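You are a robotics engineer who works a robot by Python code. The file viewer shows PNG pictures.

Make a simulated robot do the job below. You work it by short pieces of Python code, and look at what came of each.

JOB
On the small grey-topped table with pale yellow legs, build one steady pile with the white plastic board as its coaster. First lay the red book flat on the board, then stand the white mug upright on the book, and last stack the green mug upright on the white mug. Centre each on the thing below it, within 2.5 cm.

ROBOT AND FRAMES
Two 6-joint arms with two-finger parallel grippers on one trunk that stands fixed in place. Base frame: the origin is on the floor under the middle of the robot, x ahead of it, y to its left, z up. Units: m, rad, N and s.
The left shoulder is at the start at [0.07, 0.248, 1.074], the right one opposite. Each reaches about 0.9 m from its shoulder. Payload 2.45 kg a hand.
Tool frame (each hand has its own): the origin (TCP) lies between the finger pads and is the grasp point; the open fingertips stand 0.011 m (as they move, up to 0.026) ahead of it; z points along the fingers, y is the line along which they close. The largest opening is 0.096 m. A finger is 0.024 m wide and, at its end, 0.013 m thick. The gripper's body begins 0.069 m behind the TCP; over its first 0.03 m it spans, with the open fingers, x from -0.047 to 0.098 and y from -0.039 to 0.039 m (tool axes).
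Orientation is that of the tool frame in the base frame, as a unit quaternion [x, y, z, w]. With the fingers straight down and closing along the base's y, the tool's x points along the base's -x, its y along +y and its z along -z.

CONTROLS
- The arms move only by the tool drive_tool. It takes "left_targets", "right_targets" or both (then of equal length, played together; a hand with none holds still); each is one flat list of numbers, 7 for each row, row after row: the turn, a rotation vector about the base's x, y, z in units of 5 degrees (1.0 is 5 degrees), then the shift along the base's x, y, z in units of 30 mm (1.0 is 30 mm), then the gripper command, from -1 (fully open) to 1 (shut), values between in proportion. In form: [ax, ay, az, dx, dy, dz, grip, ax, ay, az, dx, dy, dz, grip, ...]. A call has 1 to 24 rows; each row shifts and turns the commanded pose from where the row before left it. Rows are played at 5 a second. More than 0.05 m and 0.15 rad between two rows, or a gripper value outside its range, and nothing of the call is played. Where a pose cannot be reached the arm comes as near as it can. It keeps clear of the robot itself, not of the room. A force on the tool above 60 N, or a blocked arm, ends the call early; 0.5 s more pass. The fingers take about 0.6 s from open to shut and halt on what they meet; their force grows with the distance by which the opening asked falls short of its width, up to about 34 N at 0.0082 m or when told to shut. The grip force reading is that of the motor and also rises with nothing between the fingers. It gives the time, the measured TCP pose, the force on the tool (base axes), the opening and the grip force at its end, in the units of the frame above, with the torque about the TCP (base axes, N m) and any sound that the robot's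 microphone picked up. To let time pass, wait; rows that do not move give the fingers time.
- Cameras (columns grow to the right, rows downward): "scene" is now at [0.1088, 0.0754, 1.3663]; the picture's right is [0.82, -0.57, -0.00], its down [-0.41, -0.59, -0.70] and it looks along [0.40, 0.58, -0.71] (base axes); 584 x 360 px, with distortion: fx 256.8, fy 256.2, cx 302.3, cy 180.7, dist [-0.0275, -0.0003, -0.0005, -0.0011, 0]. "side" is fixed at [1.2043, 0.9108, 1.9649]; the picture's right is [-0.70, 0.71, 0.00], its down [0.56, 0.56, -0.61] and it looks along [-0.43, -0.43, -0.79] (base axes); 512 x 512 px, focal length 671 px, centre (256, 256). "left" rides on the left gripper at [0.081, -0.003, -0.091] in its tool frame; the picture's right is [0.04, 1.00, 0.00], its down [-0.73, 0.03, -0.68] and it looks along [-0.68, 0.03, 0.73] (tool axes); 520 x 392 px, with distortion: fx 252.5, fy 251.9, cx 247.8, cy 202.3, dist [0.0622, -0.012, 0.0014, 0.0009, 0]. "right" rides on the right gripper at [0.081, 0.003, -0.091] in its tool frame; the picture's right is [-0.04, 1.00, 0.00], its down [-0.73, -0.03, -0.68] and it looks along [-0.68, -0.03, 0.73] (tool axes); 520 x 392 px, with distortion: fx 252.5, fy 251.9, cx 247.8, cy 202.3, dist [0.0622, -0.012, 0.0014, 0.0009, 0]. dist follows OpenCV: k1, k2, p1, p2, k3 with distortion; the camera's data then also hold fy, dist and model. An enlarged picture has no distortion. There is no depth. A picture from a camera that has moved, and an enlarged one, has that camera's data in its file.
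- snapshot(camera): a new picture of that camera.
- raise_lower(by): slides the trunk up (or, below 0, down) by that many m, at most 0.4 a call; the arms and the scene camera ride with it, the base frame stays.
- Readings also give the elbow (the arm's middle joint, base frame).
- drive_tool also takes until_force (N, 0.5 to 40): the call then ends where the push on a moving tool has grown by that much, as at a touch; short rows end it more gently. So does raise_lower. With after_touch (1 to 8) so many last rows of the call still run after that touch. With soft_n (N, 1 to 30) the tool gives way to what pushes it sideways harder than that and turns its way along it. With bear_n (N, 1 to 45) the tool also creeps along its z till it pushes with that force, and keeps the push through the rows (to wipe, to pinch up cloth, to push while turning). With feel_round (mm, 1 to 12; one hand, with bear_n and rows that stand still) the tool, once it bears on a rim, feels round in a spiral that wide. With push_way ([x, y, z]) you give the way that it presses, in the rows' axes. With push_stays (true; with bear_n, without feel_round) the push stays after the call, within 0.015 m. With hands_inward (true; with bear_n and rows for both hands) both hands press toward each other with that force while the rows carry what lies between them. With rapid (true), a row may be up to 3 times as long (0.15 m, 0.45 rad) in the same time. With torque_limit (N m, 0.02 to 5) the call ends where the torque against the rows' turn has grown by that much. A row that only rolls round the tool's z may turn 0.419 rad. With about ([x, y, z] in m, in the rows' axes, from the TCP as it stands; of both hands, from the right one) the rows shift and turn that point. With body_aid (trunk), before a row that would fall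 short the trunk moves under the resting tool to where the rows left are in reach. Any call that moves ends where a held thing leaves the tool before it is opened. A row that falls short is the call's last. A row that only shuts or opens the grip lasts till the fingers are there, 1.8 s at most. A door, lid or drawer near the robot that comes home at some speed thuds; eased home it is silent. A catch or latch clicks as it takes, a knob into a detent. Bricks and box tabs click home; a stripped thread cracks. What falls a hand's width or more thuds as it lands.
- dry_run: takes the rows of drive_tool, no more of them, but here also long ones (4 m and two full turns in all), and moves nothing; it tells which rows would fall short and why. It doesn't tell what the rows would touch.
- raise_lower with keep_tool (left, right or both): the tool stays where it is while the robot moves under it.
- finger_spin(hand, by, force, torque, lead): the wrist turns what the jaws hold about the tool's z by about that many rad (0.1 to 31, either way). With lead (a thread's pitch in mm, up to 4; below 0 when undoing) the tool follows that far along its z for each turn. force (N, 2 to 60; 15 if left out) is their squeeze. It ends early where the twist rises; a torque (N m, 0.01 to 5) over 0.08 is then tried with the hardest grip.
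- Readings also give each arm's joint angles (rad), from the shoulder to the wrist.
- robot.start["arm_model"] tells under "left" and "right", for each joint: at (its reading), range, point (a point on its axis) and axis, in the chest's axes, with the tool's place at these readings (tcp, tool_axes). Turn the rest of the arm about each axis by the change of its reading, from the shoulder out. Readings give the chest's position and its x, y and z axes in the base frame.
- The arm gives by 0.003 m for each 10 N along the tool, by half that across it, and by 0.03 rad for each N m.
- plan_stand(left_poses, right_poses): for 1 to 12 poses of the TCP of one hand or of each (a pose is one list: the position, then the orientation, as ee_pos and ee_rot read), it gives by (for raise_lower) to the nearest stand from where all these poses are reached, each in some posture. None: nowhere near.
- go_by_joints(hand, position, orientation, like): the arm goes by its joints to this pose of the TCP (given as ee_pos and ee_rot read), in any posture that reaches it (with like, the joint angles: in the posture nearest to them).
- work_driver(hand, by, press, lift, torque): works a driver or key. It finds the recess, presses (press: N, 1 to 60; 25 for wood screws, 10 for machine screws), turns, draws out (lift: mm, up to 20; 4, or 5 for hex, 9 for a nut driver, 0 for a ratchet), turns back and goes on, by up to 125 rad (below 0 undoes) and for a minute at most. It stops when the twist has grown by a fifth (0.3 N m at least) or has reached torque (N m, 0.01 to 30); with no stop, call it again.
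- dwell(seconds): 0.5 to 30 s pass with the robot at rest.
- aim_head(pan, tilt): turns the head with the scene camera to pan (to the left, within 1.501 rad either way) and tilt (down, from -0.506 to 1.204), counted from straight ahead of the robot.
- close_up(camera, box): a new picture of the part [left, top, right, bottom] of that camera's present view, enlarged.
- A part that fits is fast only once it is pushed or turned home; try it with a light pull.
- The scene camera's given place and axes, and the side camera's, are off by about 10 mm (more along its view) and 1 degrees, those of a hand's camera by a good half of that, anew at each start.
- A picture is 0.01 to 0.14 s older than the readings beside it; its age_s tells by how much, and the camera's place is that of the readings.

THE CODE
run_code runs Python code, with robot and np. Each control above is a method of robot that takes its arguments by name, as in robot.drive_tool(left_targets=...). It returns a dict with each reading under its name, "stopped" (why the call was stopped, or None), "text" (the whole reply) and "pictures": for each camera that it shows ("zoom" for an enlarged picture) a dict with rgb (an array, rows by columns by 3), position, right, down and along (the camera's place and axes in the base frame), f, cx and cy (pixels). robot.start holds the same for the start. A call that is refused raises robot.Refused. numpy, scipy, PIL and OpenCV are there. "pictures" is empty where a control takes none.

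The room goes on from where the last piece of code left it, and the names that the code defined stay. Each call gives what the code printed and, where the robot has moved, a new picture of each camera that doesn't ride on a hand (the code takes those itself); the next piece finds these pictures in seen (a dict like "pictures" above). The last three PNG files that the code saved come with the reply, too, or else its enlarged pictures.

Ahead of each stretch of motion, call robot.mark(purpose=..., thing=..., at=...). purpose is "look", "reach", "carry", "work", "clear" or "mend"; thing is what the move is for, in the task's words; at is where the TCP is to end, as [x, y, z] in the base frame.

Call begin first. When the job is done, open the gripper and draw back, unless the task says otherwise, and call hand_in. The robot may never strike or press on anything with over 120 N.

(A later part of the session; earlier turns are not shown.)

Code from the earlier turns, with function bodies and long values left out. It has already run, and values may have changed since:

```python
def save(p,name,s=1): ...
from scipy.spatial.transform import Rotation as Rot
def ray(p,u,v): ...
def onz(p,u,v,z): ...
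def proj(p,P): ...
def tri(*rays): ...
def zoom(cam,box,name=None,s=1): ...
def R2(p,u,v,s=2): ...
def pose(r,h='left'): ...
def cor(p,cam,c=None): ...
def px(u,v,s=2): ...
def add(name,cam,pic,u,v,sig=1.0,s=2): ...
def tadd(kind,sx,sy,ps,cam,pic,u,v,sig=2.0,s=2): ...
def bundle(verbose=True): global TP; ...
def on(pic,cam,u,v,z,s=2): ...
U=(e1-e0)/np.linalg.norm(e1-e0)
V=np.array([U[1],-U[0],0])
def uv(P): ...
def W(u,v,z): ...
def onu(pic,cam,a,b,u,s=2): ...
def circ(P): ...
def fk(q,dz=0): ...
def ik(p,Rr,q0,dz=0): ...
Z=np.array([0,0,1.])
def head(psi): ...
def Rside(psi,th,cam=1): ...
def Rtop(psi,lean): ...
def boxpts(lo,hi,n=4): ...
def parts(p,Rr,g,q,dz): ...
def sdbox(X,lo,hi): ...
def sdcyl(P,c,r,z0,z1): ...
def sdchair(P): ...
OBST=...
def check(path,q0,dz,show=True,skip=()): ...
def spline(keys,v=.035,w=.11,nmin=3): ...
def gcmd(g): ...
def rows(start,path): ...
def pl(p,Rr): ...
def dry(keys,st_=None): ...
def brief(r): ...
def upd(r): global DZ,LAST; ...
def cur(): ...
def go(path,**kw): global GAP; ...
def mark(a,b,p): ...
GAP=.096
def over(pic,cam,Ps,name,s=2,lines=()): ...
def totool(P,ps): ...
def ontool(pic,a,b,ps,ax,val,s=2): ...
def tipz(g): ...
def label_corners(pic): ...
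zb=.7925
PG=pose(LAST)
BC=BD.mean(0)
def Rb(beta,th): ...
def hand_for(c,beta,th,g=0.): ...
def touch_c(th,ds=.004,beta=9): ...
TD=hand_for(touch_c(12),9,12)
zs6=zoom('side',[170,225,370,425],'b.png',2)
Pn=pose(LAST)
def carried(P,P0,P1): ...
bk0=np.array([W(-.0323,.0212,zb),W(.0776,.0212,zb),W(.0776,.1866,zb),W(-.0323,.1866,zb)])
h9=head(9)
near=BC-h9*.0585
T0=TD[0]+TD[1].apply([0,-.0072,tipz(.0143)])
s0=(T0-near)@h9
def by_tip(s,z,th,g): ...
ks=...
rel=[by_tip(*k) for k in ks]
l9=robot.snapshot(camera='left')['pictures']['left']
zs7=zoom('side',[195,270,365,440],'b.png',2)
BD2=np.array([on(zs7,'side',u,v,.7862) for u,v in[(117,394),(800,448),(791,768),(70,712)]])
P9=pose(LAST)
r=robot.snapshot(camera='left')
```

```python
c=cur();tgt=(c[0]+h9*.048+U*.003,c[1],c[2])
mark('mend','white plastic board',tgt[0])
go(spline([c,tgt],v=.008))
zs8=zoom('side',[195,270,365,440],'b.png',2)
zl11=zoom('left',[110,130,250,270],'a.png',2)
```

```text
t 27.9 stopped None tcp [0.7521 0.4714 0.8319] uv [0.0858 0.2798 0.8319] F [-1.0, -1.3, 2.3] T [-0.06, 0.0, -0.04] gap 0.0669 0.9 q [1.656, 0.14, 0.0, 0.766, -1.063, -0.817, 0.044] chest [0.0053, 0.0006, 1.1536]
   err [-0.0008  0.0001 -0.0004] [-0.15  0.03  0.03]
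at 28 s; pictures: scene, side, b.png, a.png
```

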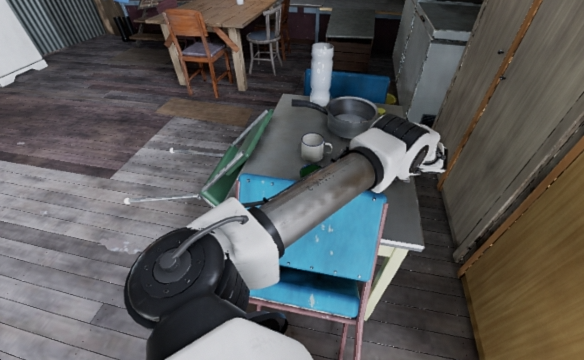

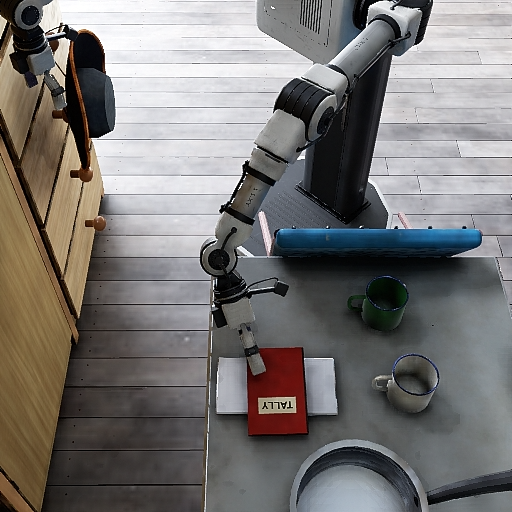

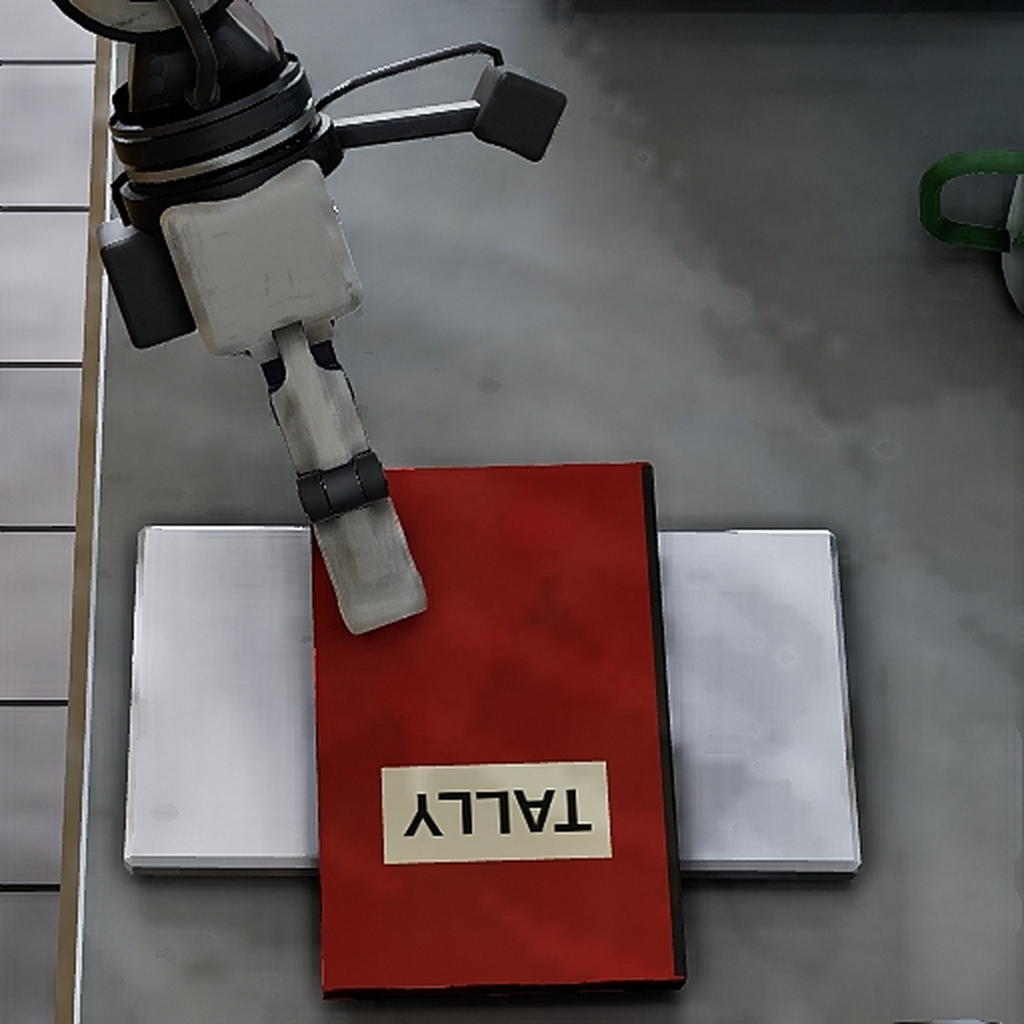

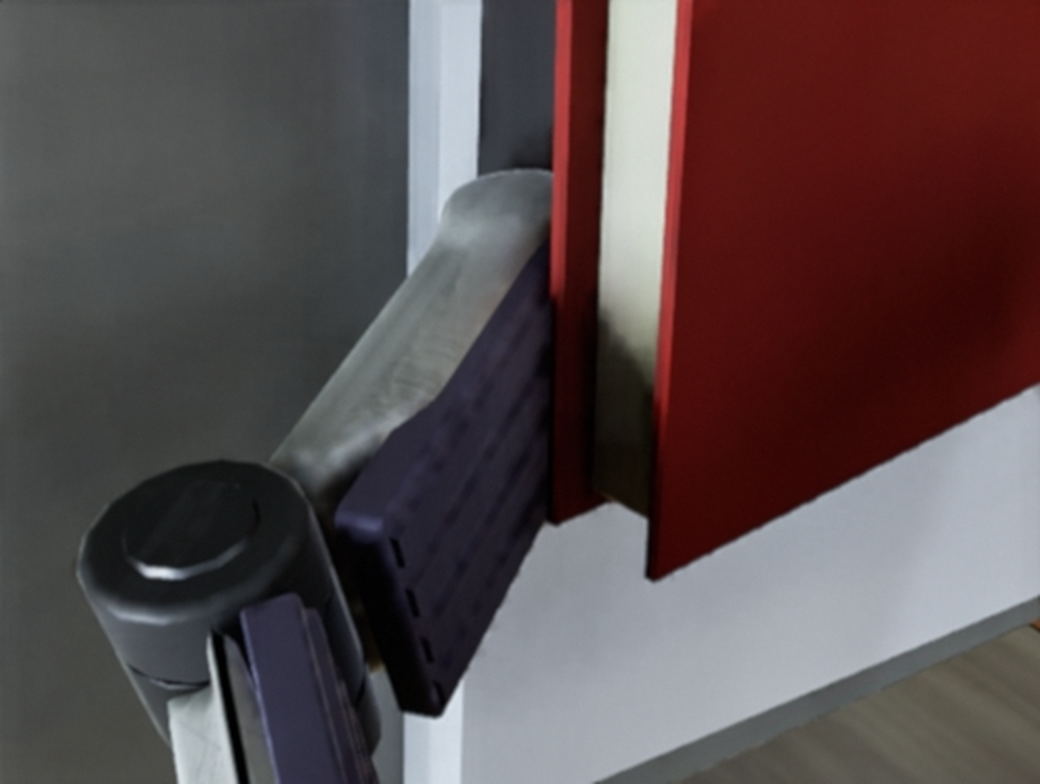

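```python
BD3=np.array([on(zs8,'side',u,v,.787) for u,v in[(139,527),(835,531),(860,860),(123,857)]]);print(uv(BD3.mean(0))-uv(BC))
c=cur();Rw=Rot.from_rotvec(head(99)*np.radians(1))
sg=1 if (Rw*c[1]).apply([0,0,1])[2]<c[1].apply([0,0,1])[2] else -1
def pk(b,z,a): return (c[0]-h9*b+Z*z,Rot.from_rotvec(head(99)*np.radians(a*sg))*c[1],c[2])
path=[pk(0,.004,0),pk(0,.007,0),pk(.003,.007,0),pk(.008,.007,0),pk(.014,.007,0),pk(.021,.007,0),pk(.028,.007,0),pk(.033,.008,0)]
mark('clear','red book',path[-1][0])
go(path)
zs9=zoom('side',[195,270,365,440],'b.png',2)
l10=robot.snapshot(camera='left')['pictures']['left'];save(l10,'a.png',2)
```

```text
[-0.0039  0.0042  0.0008]
t 30.5 stopped None tcp [0.7317 0.4457 0.8365] uv [0.082  0.2472 0.8365] F [0.9, -0.1, -0.2] T [0.01, 0.02, -0.01] gap 0.0661 0.0 q [1.749, 0.103, 0.0, 0.974, -1.161, -0.794, 0.209] chest [0.0063, 0.0009, 1.1526]
   err [ 0.0014 -0.     -0.0034] [ 0.22 -0.12 -0.17]
at 31 s; pictures: scene, side, b.png, a.png
```

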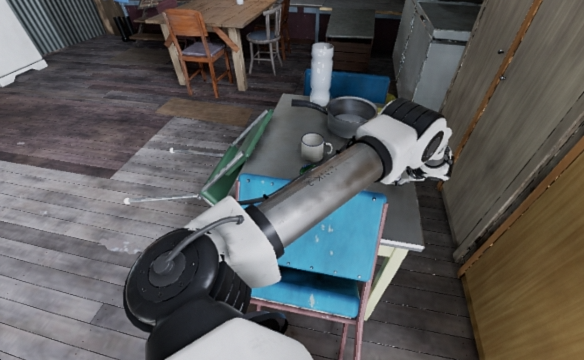

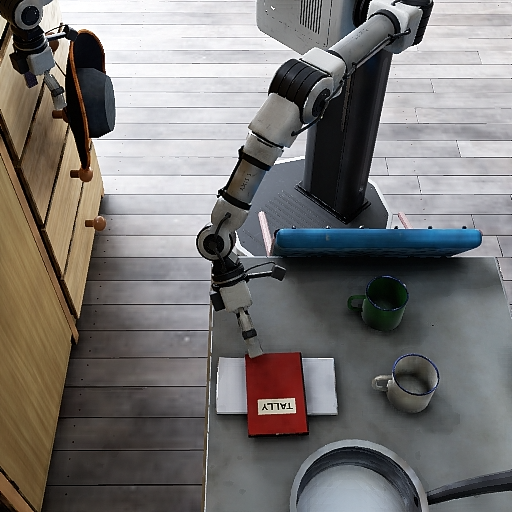

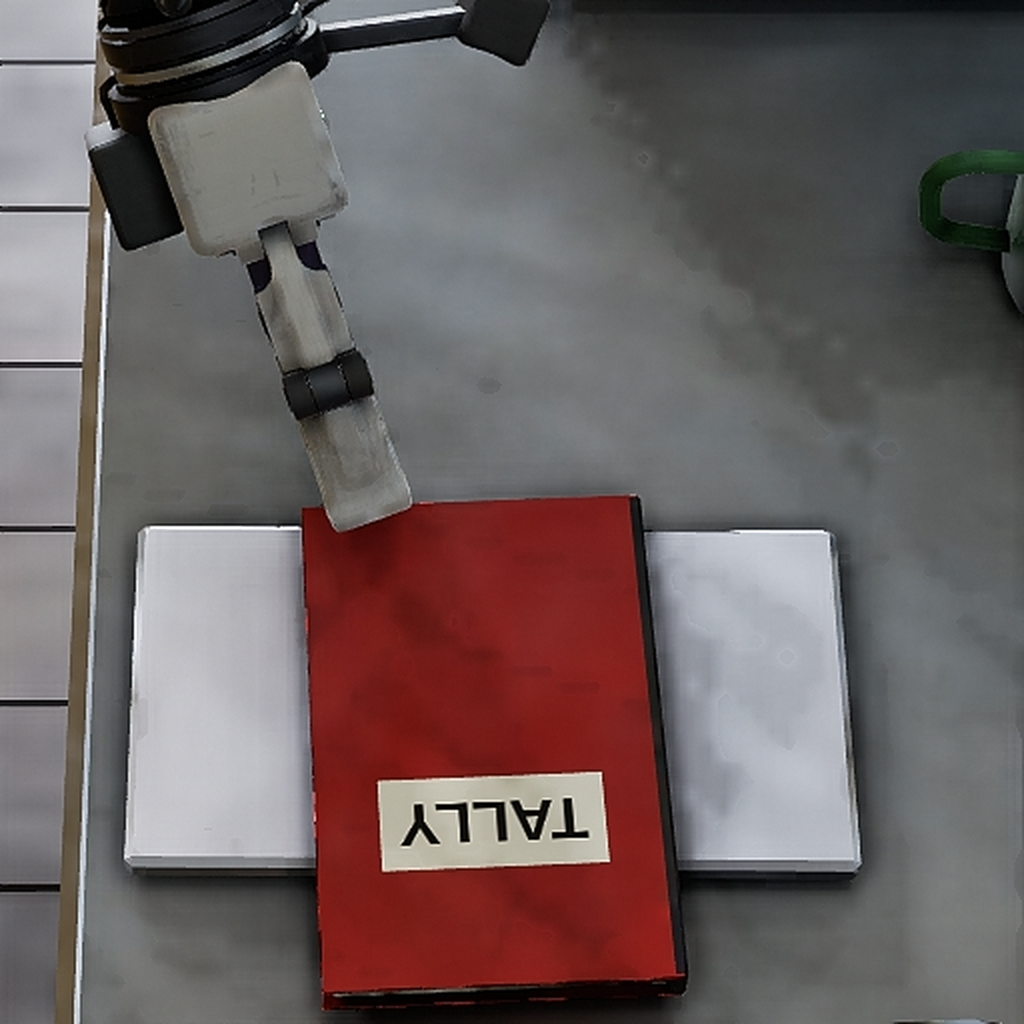

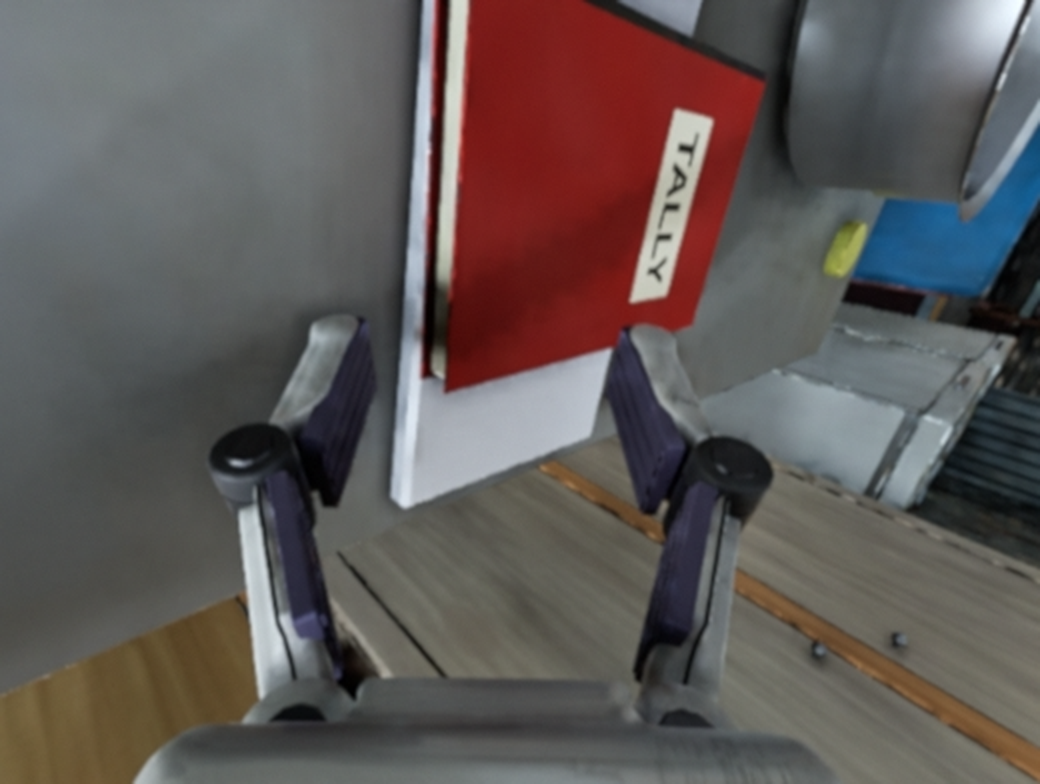

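```python
cs=cor(zs9,'side');cl=cor(l10,'left')
for n,a,b in[('label no',(377,781),(630,303)),('label fo',(382,872),(666,296)),('label ni',(602,772),(675,108)),('label fi',(610,861),(713,118)),('book no',(302,508),(444,392)),('book fo',(323,992),(692,324)),('board no',(143,531),(413,505)),('board fo',(129,855),(590,436))]:
    t=tri(R2(cs,*a),R2(cl,*b));print(n,uv(t[0]),round(t[1][0],4))
for zt in(.787,.789):
    BD3=np.array([on(zs9,'side',u,v,zt) for u,v in[(145,531),(829,534),(851,858),(132,855)]])
    BK3=np.array([on(zs9,'side',u,v,zt+.0145) for u,v in[(302,508),(639,494),(687,974),(323,992)]])
    print(uv(BD3),uv(BK3),uv(BD3.mean(0)),uv(BK3.mean(0)),np.linalg.norm((BD3.mean(0)-BK3.mean(0))[:2]))
zs10=zoom('side',[210,345,345,445],'a.png',2)
```

```text
label no [0.0964 0.3553 0.8022] 0.0001
label fo [0.0979 0.3856 0.802 ] 0.0002
label ni [0.1669 0.3523 0.8025] 0.0001
label fi [0.1684 0.3821 0.8026] 0.0003
book no [0.0727 0.2581 0.8012] 0.0002
book fo [0.0804 0.424  0.801 ] 0.0009
board no [0.0207 0.2598 0.788 ] 0.0007
board fo [0.0199 0.3737 0.7871] 0.001
[[0.0208 0.2588 0.787 ]
 [0.2467 0.2593 0.787 ]
 [0.245  0.3739 0.787 ]
 [0.0199 0.3732 0.787 ]] [[0.0725 0.2582 0.8015]
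 [0.1832 0.2527 0.8015]
 [0.19   0.4183 0.8015]
 [0.0796 0.4241 0.8015]] [0.1331 0.3163 0.787 ] [0.1313 0.3383 0.8015] 0.02205860914593539
[[0.0209 0.2599 0.789 ]
 [0.2464 0.2604 0.789 ]
 [0.2447 0.3748 0.789 ]
 [0.02   0.3741 0.789 ]] [[0.0725 0.2593 0.8035]
 [0.183  0.2538 0.8035]
 [0.1898 0.4191 0.8035]
 [0.0796 0.4249 0.8035]] [0.133  0.3173 0.789 ] [0.1312 0.3393 0.8035] 0.02203337630978292
at 31 s; pictures: a.png
```

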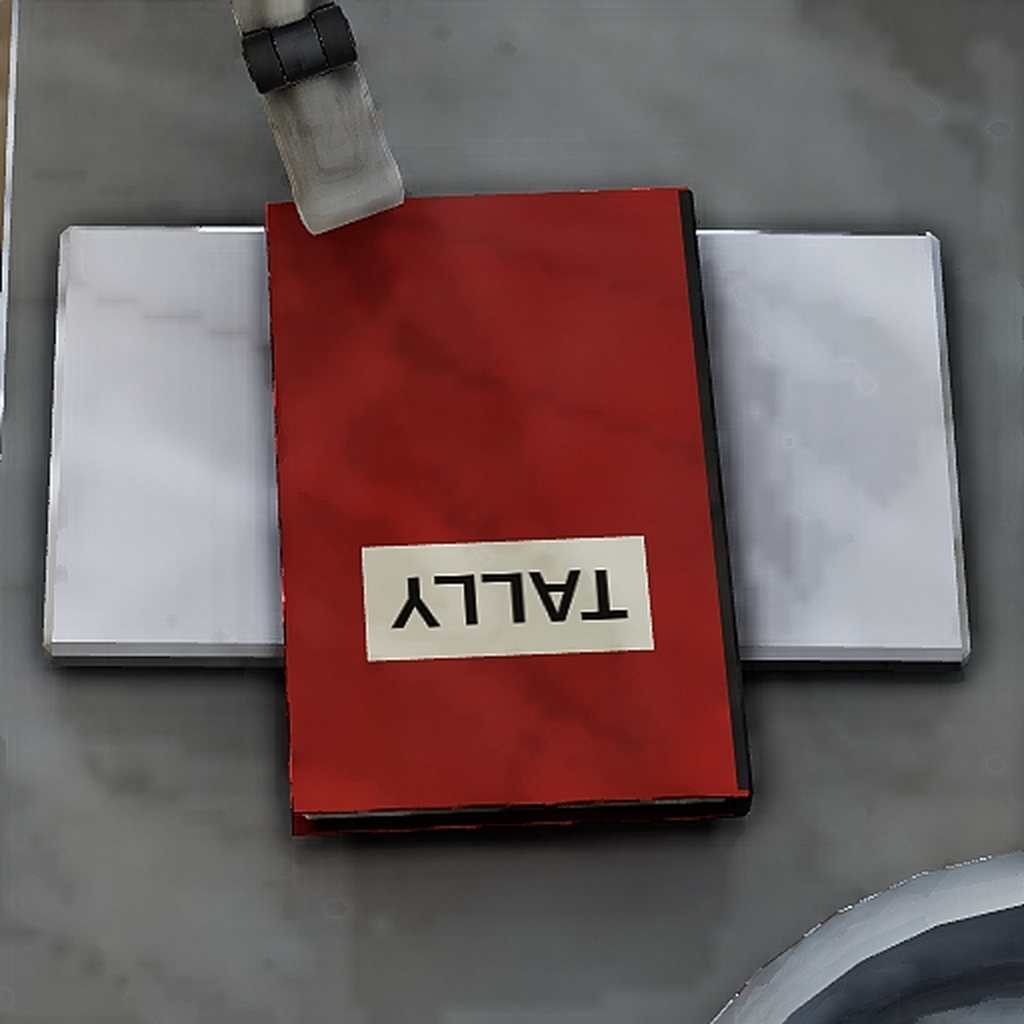

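```python
c=cur()
path=spline([c,(W(.088,.25,.858),c[1],c[2]),(W(.13,.297,.862),c[1],c[2]),(W(.138,.305,.851),c[1],c[2])],v=.02)
path+=[(W(.138,.305,z),c[1],c[2]) for z in(.8465,.8428)]
check(path,LAST['left_joint angles'],DZ)
mark('mend','red book',W(.137,.284,.843))
go(path)
F=np.array(LAST['left_force'])
if 2<F[2]<7:
    c=cur();go(spline([c,(c[0]-head(2)*.021,c[1],c[2])],v=.007))
zs11=zoom('side',[210,325,345,445],'b.png',2)
l11=robot.snapshot(camera='left')['pictures']['left'];save(l11,'a.png',2)
```

```text
n 10 maxerr 0.0 at 4 qmin [ 1.7   0.1   0.    0.82 -1.16 -0.8   0.03] qmax [ 1.78  0.23  0.    0.98 -1.13 -0.76  0.18] maxstep [0.03 0.03 0.   0.04 0.02 0.01 0.05]
    [(('finger', 'board'), 0.007, 9), (('finger', 'table'), 0.015, 0), (('knuckle', 'board'), 0.032, 9), (('knuckle', 'table'), 0.04, 0), (('cam', 'chair'), 0.055, 0), (('wrist', 'chair'), 0.067, 9)]
t 33.0 stopped None tcp [0.7336 0.5259 0.8452] uv [0.1374 0.3052 0.8452] F [-0.5, -0.7, 2.0] T [-0.1, 0.08, 0.0] gap 0.0667 0.5 q [1.728, 0.236, 0.0, 0.874, -1.15, -0.749, 0.054] chest [0.0059, 0.001, 1.1526]
   err [-0.0006  0.0002  0.0024] [-0.22  0.12  0.17]
at 33 s; pictures: scene, side, b.png, a.png
```

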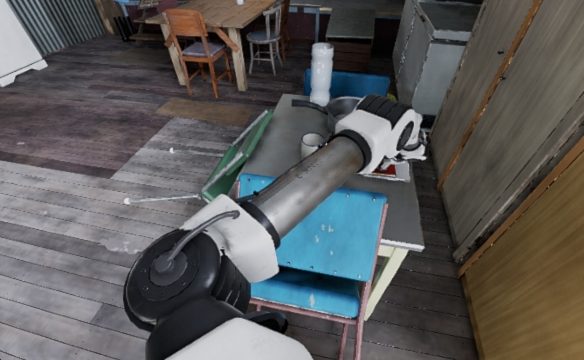

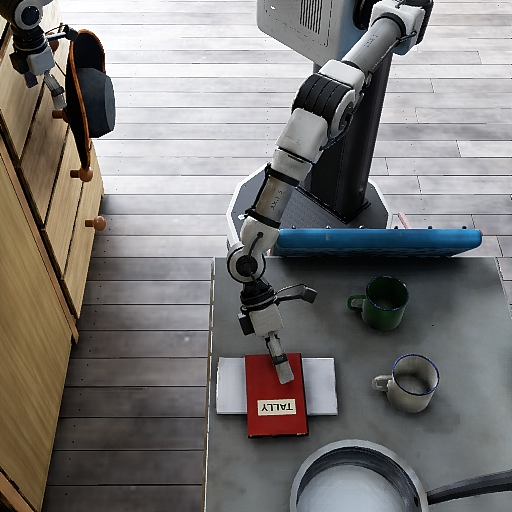

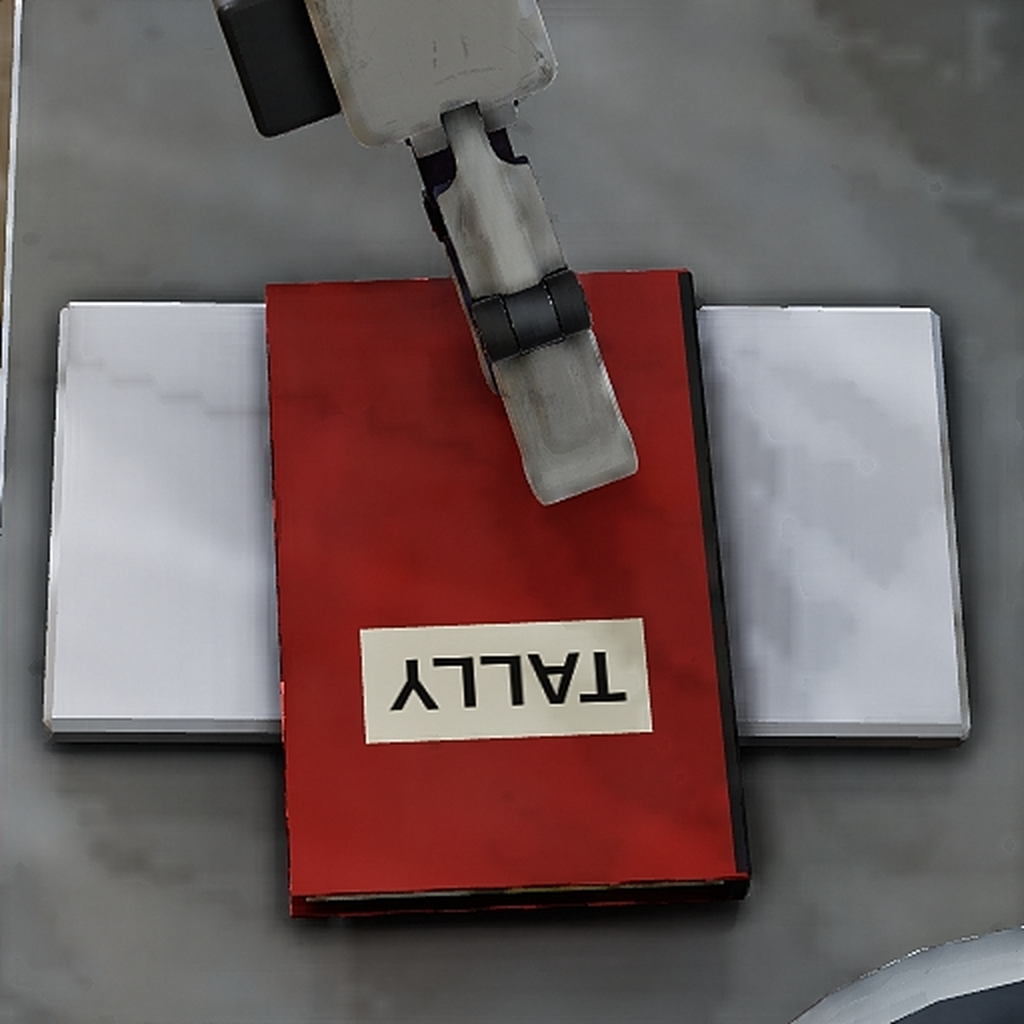

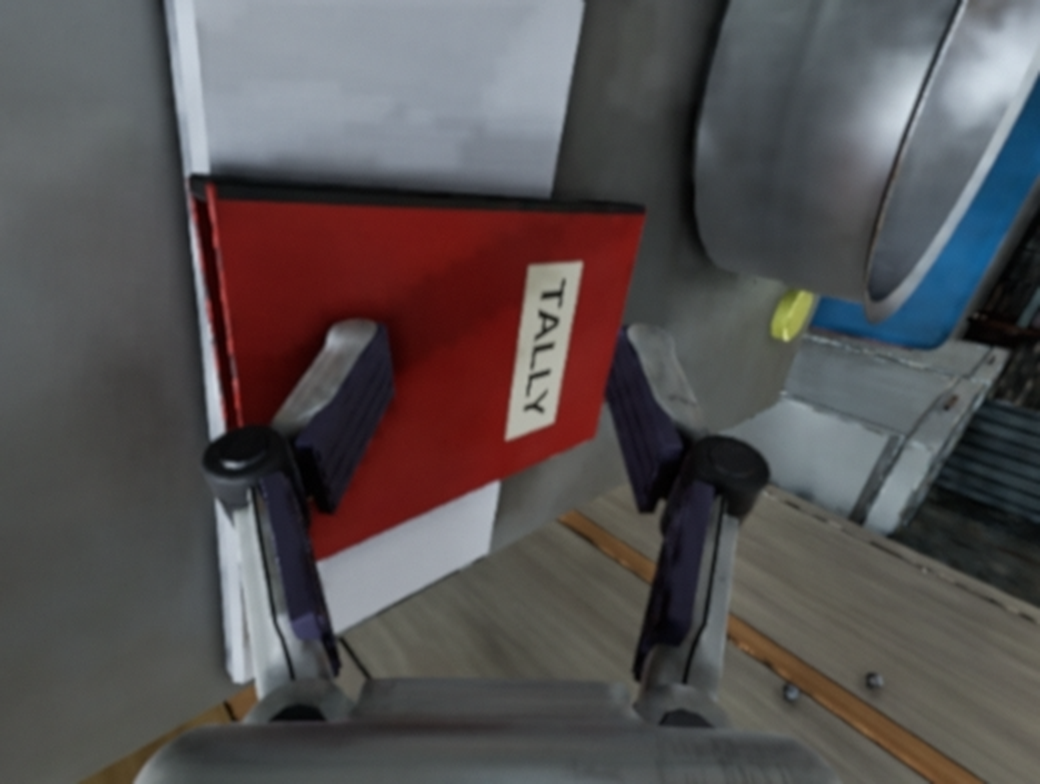

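```python
c=cur()
go(spline([c,(c[0]-head(2)*.003-Z*.002,c[1],c[2]),(c[0]-head(2)*.024-Z*.002,c[1],c[2])],v=.007))
zs11=zoom('side',[210,325,345,445],'b.png',2)
l11=robot.snapshot(camera='left')['pictures']['left'];save(l11,'a.png',2)
```

```text
t 34.6 stopped None tcp [0.7181 0.5081 0.8437] uv [0.1358 0.2817 0.8437] F [0.9, 1.2, 1.4] T [0.01, -0.05, 0.0] gap 0.0664 0.1 q [1.78, 0.218, 0.0, 1.025, -1.257, -0.733, 0.206] chest [0.006, 0.0013, 1.1526]
   err [-0.0008  0.0004  0.0005] [ 0.22 -0.16 -0.07]
at 35 s; pictures: scene, side, b.png, a.png
```

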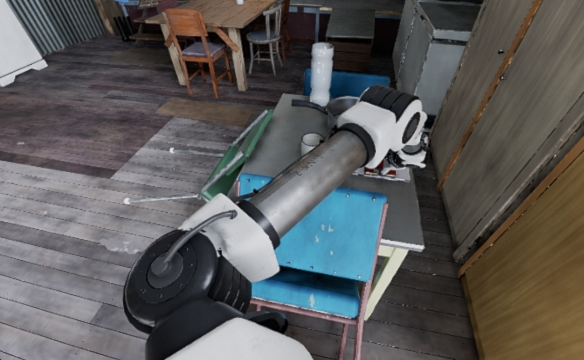

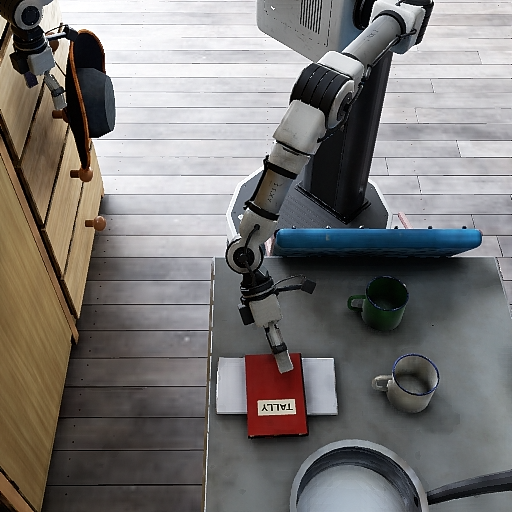

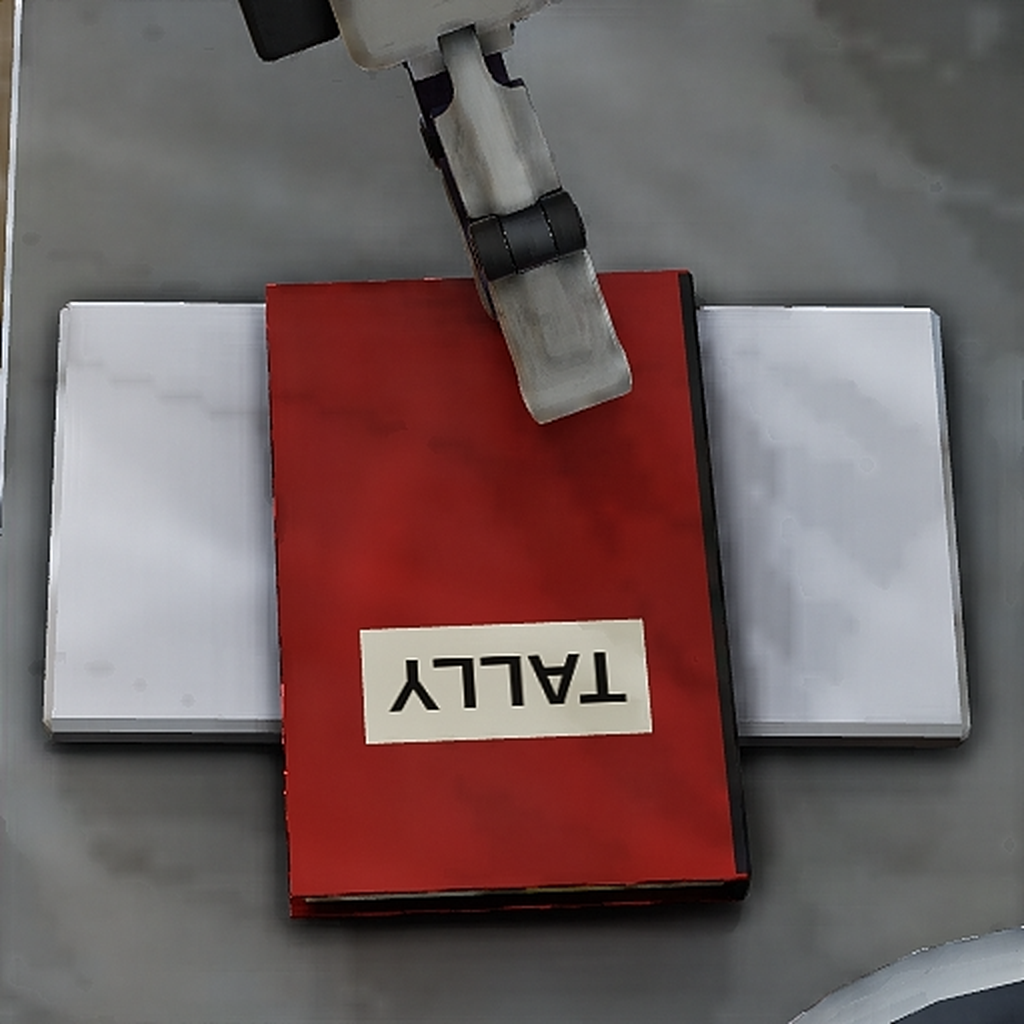

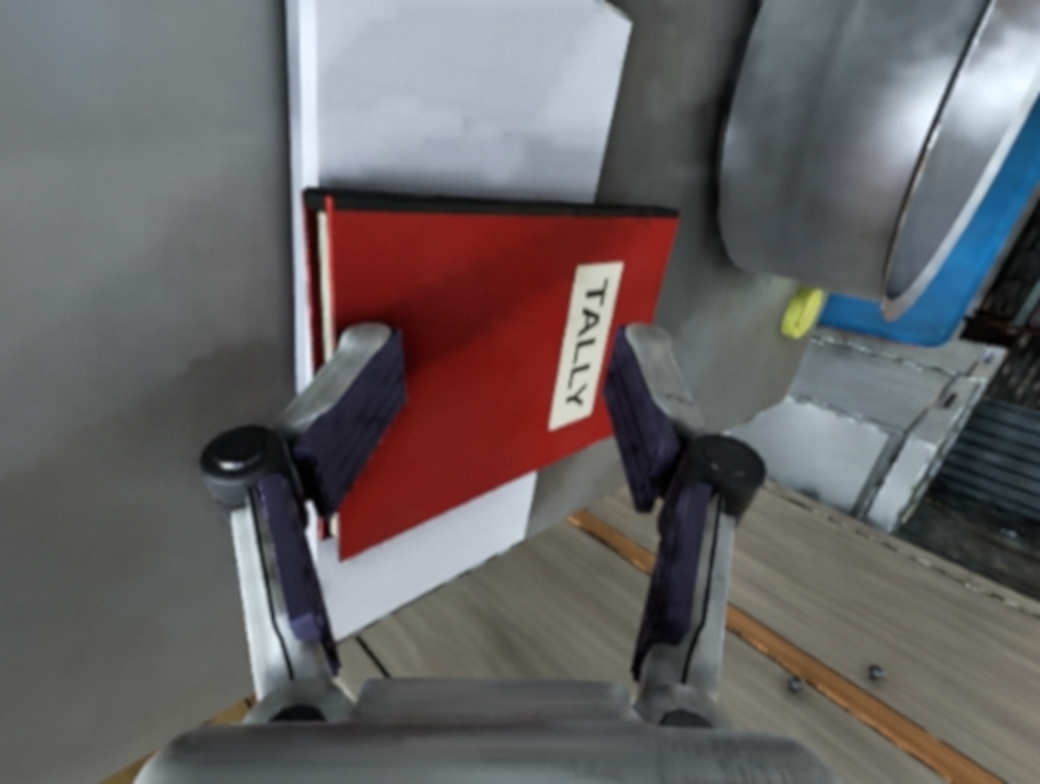

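```python
psi=-17;hd=head(psi)
Tl=W(.2135,.2545,.7837)-head(psi+90)*.012   # lower pad's tip middle
print(uv(Tl),uv(Tl-head(psi+90)*.012))
def sq(D,dzz=0.,dh=.0183):
    g=np.hypot(D,dh);Rr=Rside(psi,90-np.degrees(np.arctan2(dh,D)))
    return (Tl+Z*dzz-Rr.apply([0,-g/2,tipz(g)]),Rr,g-.001)
c=cur();S=sq(.074)
print(uv(S[0]),S[2])
path=spline([c,(c[0]+Z*.014+U*.003,c[1],c[2]),(S[0]+Z*.028-V*.008-U*.003,Rside(-14,72),S[2]),(S[0]+Z*.008-V*.002,S[1],S[2])],v=.02)
sqp=[sq(D) for D in np.linspace(.074,.047,9)]
check(path+sqp,LAST['left_joint angles'],DZ)
for a,b,g in path: print(uv(a+b.apply([[-.012,-g/2-.011,tipz(g)],[-.012,-g/2,tipz(g)]])).ravel())
print(robot.dry_run(left_targets=rows(c,path+sqp))['text'])
```

```text
[0.202  0.251  0.7837] [0.1905 0.2475 0.7837]
[0.1926 0.2818 0.8121] 0.07522919388265889
n 20 maxerr 0.0 at 0 qmin [ 1.77  0.22  0.    0.91 -1.25 -0.74 -1.44] qmax [ 1.94  0.52  0.    1.2  -0.18 -0.33  0.16] maxstep [0.06 0.06 0.   0.09 0.27 0.09 0.37]
    [(('finger', 'board'), -0.005, 19), (('finger', 'table'), 0.001, 19), (('knuckle', 'board'), 0.029, 19), (('knuckle', 'table'), 0.034, 19), (('wrist', 'chair'), 0.055, 0), (('cam', 'white'), 0.057, 11)]
[0.1282 0.2674 0.802  0.1293 0.2754 0.8095]
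[0.131  0.2673 0.8096 0.1321 0.2753 0.8171]
[0.137  0.265  0.8095 0.138  0.2732 0.8168]
[0.1448 0.2599 0.8093 0.1454 0.2685 0.8162]
[0.1539 0.2532 0.8092 0.154  0.2623 0.8154]
[0.1639 0.2459 0.8091 0.1633 0.2555 0.8145]
[0.1739 0.2393 0.8088 0.1725 0.2492 0.8134]
[0.1828 0.2343 0.8076 0.1807 0.2443 0.8115]
[0.1891 0.2321 0.8038 0.1865 0.2423 0.807 ]
[0.1924 0.2347 0.7932 0.1894 0.2449 0.796 ]
[0.1935 0.2358 0.7889 0.1904 0.246  0.7915]
every row is in reach
at 35 s; pictures: scene, side
```

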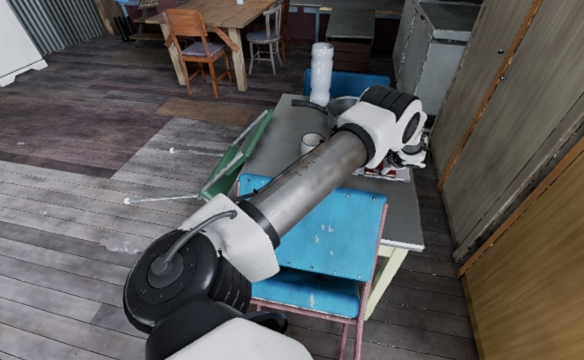

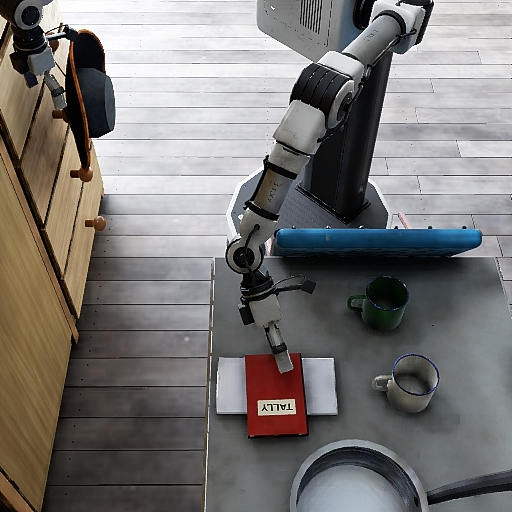

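```python
CMD=None
def goc(path,start=None,**kw):
    global GAP,CMD
    r=robot.drive_tool(left_targets=rows(start or CMD,path),**kw);GAP=path[-1][2];CMD=path[-1];upd(r)
    p,Rr=pose(r);print('   err',uv(p)-uv(path[-1][0]),np.degrees((Rr*path[-1][1].inv()).as_rotvec()).round(2))
    if r['stopped']: CMD=cur()
    return r
c=cur();c0=(c[0]-Z*.003,c[1],c[2])
path=spline([c0,(c[0]+Z*.016+U*.002,c[1],c[2]),(S[0]+Z*.029-V*.008-U*.003,Rside(-14,72),S[2]),(S[0]+Z*.008-V*.002,S[1],S[2])],v=.02)
mark('mend','red book',sqp[-1][0])
goc(path,c0)
zs12=zoom('side',[210,305,365,445],'b.png',2)
l12=robot.snapshot(camera='left')['pictures']['left'];over(l12,'left',list(BD3-Z*.0015)+list(BK3-Z*.0015),'a.png')
zl12=zoom('left',[120,110,360,270],'c.png',2)
```

```text
t 37.2 stopped None tcp [0.6759 0.5487 0.8217] uv [0.1943 0.2805 0.8217] F [-0.1, -0.3, 0.4] T [0.01, 0.0, 0.01] gap 0.0746 0.1 q [1.848, 0.504, 0.0, 0.993, -0.227, -0.585, -1.408] chest [0.0062, 0.0019, 1.1525]
   err [0.0017 0.0007 0.0016] [-0.19 -0.15  0.32]
at 37 s; pictures: scene, side, b.png, a.png, c.png
```

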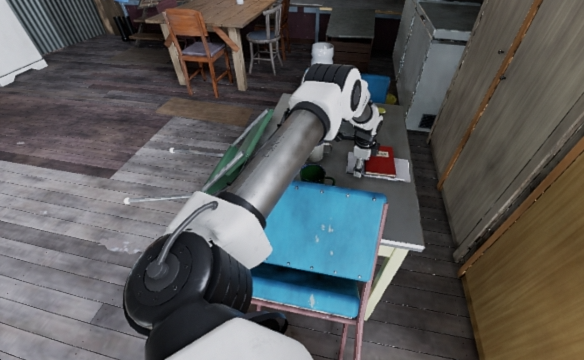

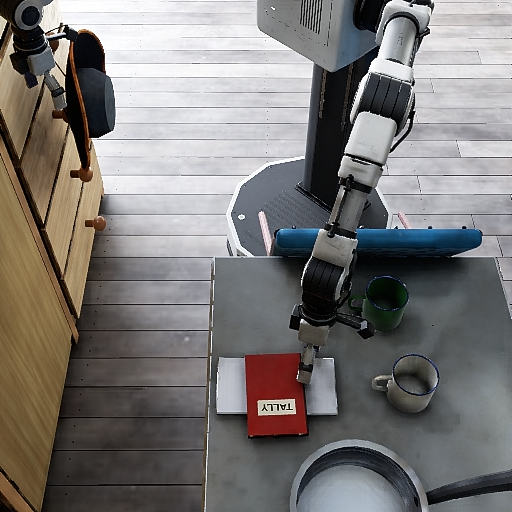

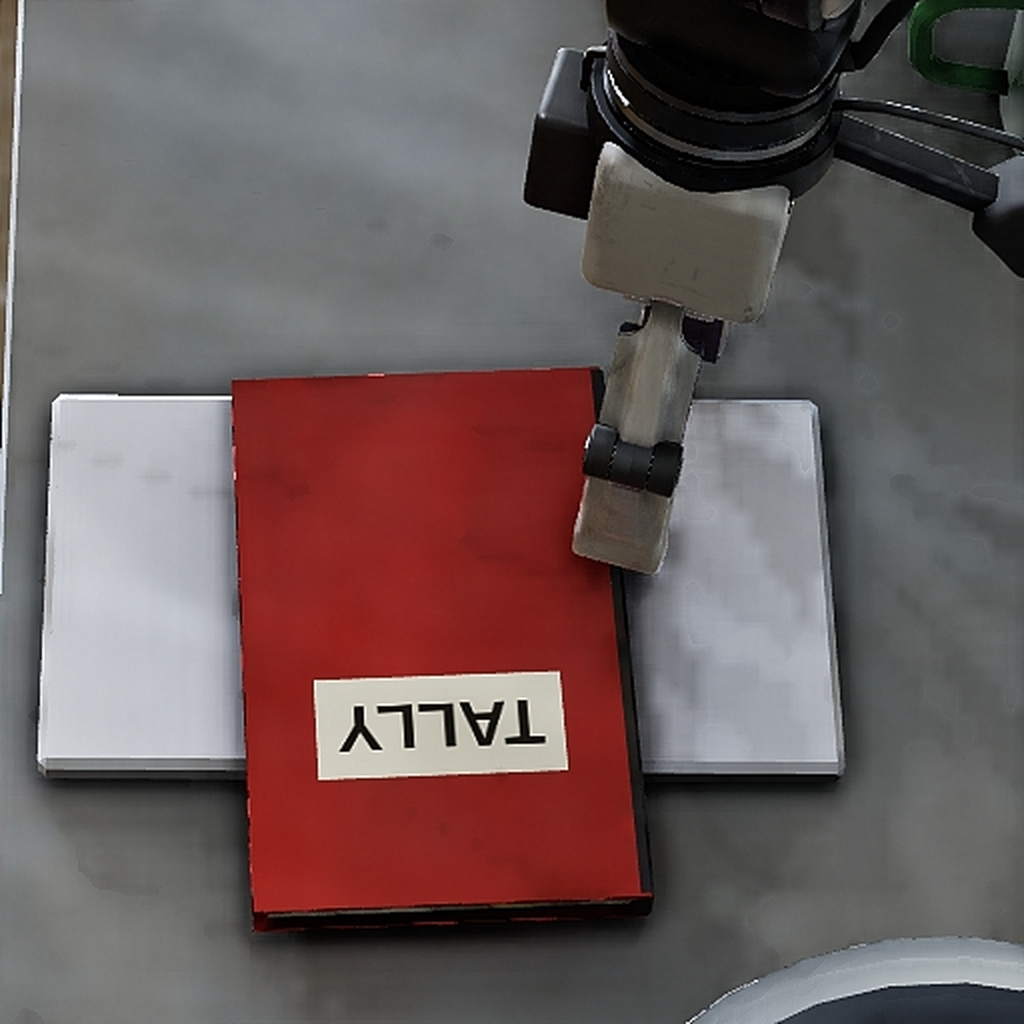

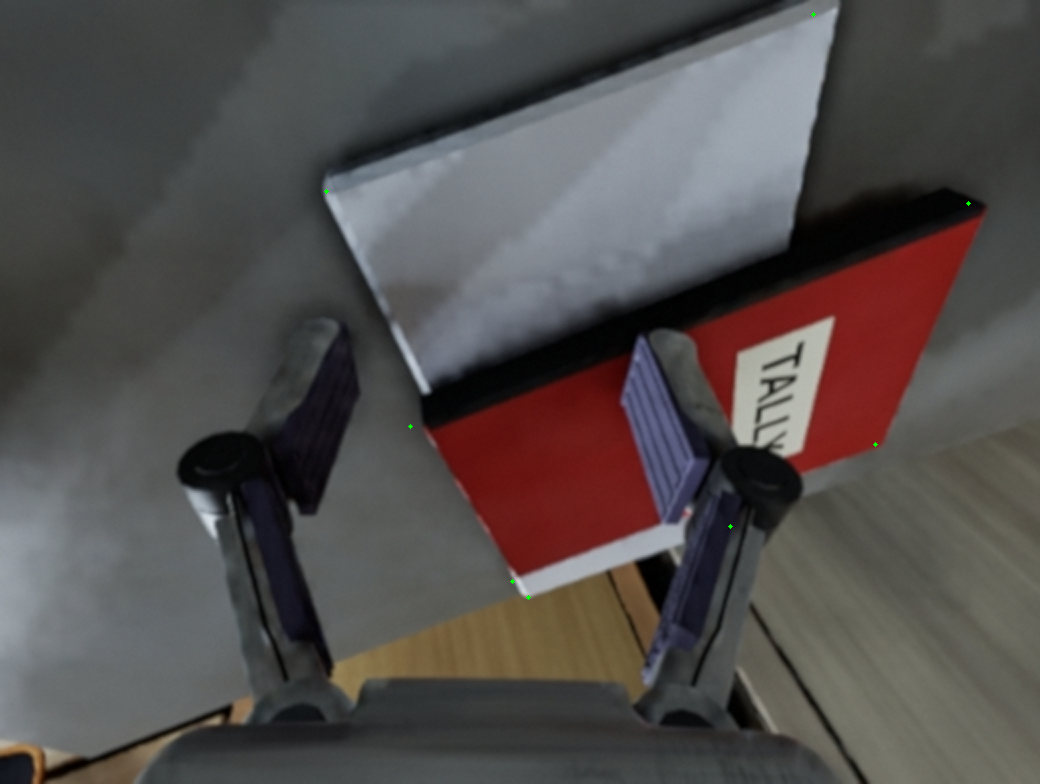

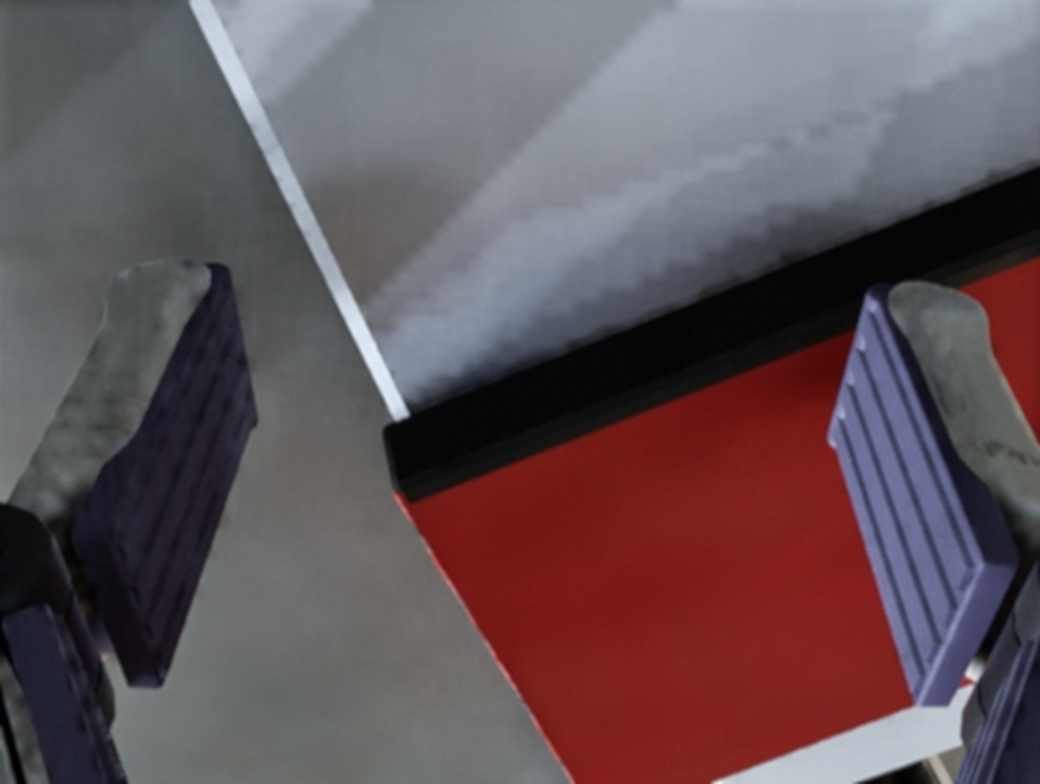

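```python
P12=pose(LAST)
for a,b,x in[(229,268,.012),(258,422,-.012),(868,288,.012),(828,441,-.012)]:
    t=ontool(zl12,a,b,P12,0,x);print(t,uv(P12[0]+P12[1].apply(t)))
print('board edge',uv(on(zl12,'left',189,0,.785)),uv(on(zl12,'left',392,417,.785)))
print('book corner',uv(on(zl12,'left',384,424,.7875)),uv(on(zl12,'left',392,487,.802)),uv(on(zl12,'left',1000,182,.7875)))
for a,b in[((560,671),(738,351)),((568,769),(835,317)),((652,894),(986,209))]:
    t=tri(R2(cor(zs12,'side'),*a),R2(cor(l12,'left'),*b));print(uv(t[0]),t[1])
```

```text
[ 0.012  -0.0412  0.0205] [0.2157 0.2503 0.7919]
[-0.012  -0.0411  0.0199] [0.1928 0.2434 0.7925]
[0.012  0.0361 0.02  ] [0.1943 0.3221 0.8109]
[-0.012   0.0358  0.019 ] [0.1715 0.3147 0.812 ]
board edge [0.2437 0.2594 0.785 ] [0.1792 0.2586 0.785 ]
book corner [0.1806 0.2576 0.7875] [0.1819 0.2572 0.802 ] [0.1835 0.3527 0.7875]
[0.1667 0.3554 0.8043] [0.0005118345496431127, 0.0005118345496430543]
[0.1675 0.3854 0.8051] [0.0002524108775255821, 0.0002524108775259214]
[0.1887 0.4218 0.8052] [0.0003191624059762171, 0.0003191624059763239]
at 37 s; pictures: none, as the robot has not moved
```

```python
Tl=Tl+U*-.003+V*.005
def sq(D,dzz=0.,dh=.0163):
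    g=np.hypot(D,dh);Rr=Rside(psi,90-np.degrees(np.arctan2(dh,D)))
    T=Tl.copy();T[2]=.802-dh+dzz
    return (T-Rr.apply([0,-g/2,tipz(g)]),Rr,g)
D0=.0728
path=[(a,b,CMD[2]) for a,b,g in (sq(D0,.004),sq(D0,.000),sq(D0,-.003))]
goc(path)
l13=robot.snapshot(camera='left')['pictures']['left'];zl13=zoom('left',[120,110,360,270],'c.png',2)
zc13=zoom('scene',[335,135,420,190],'b.png',2)
```

```text
t 38.1 stopped None tcp [0.6833 0.5504 0.8155] uv [0.1903 0.2869 0.8155] F [-0.4, 0.5, 2.6] T [0.07, -0.15, -0.01] gap 0.0752 1.8 q [1.787, 0.489, 0.0, 0.89, -0.169, -0.653, -1.447] chest [0.005, 0.0005, 1.1533]
   err [0.0006 0.0004 0.0048] [ 0.09 -0.    0.32]
at 38 s; pictures: scene, side, c.png, b.png
```

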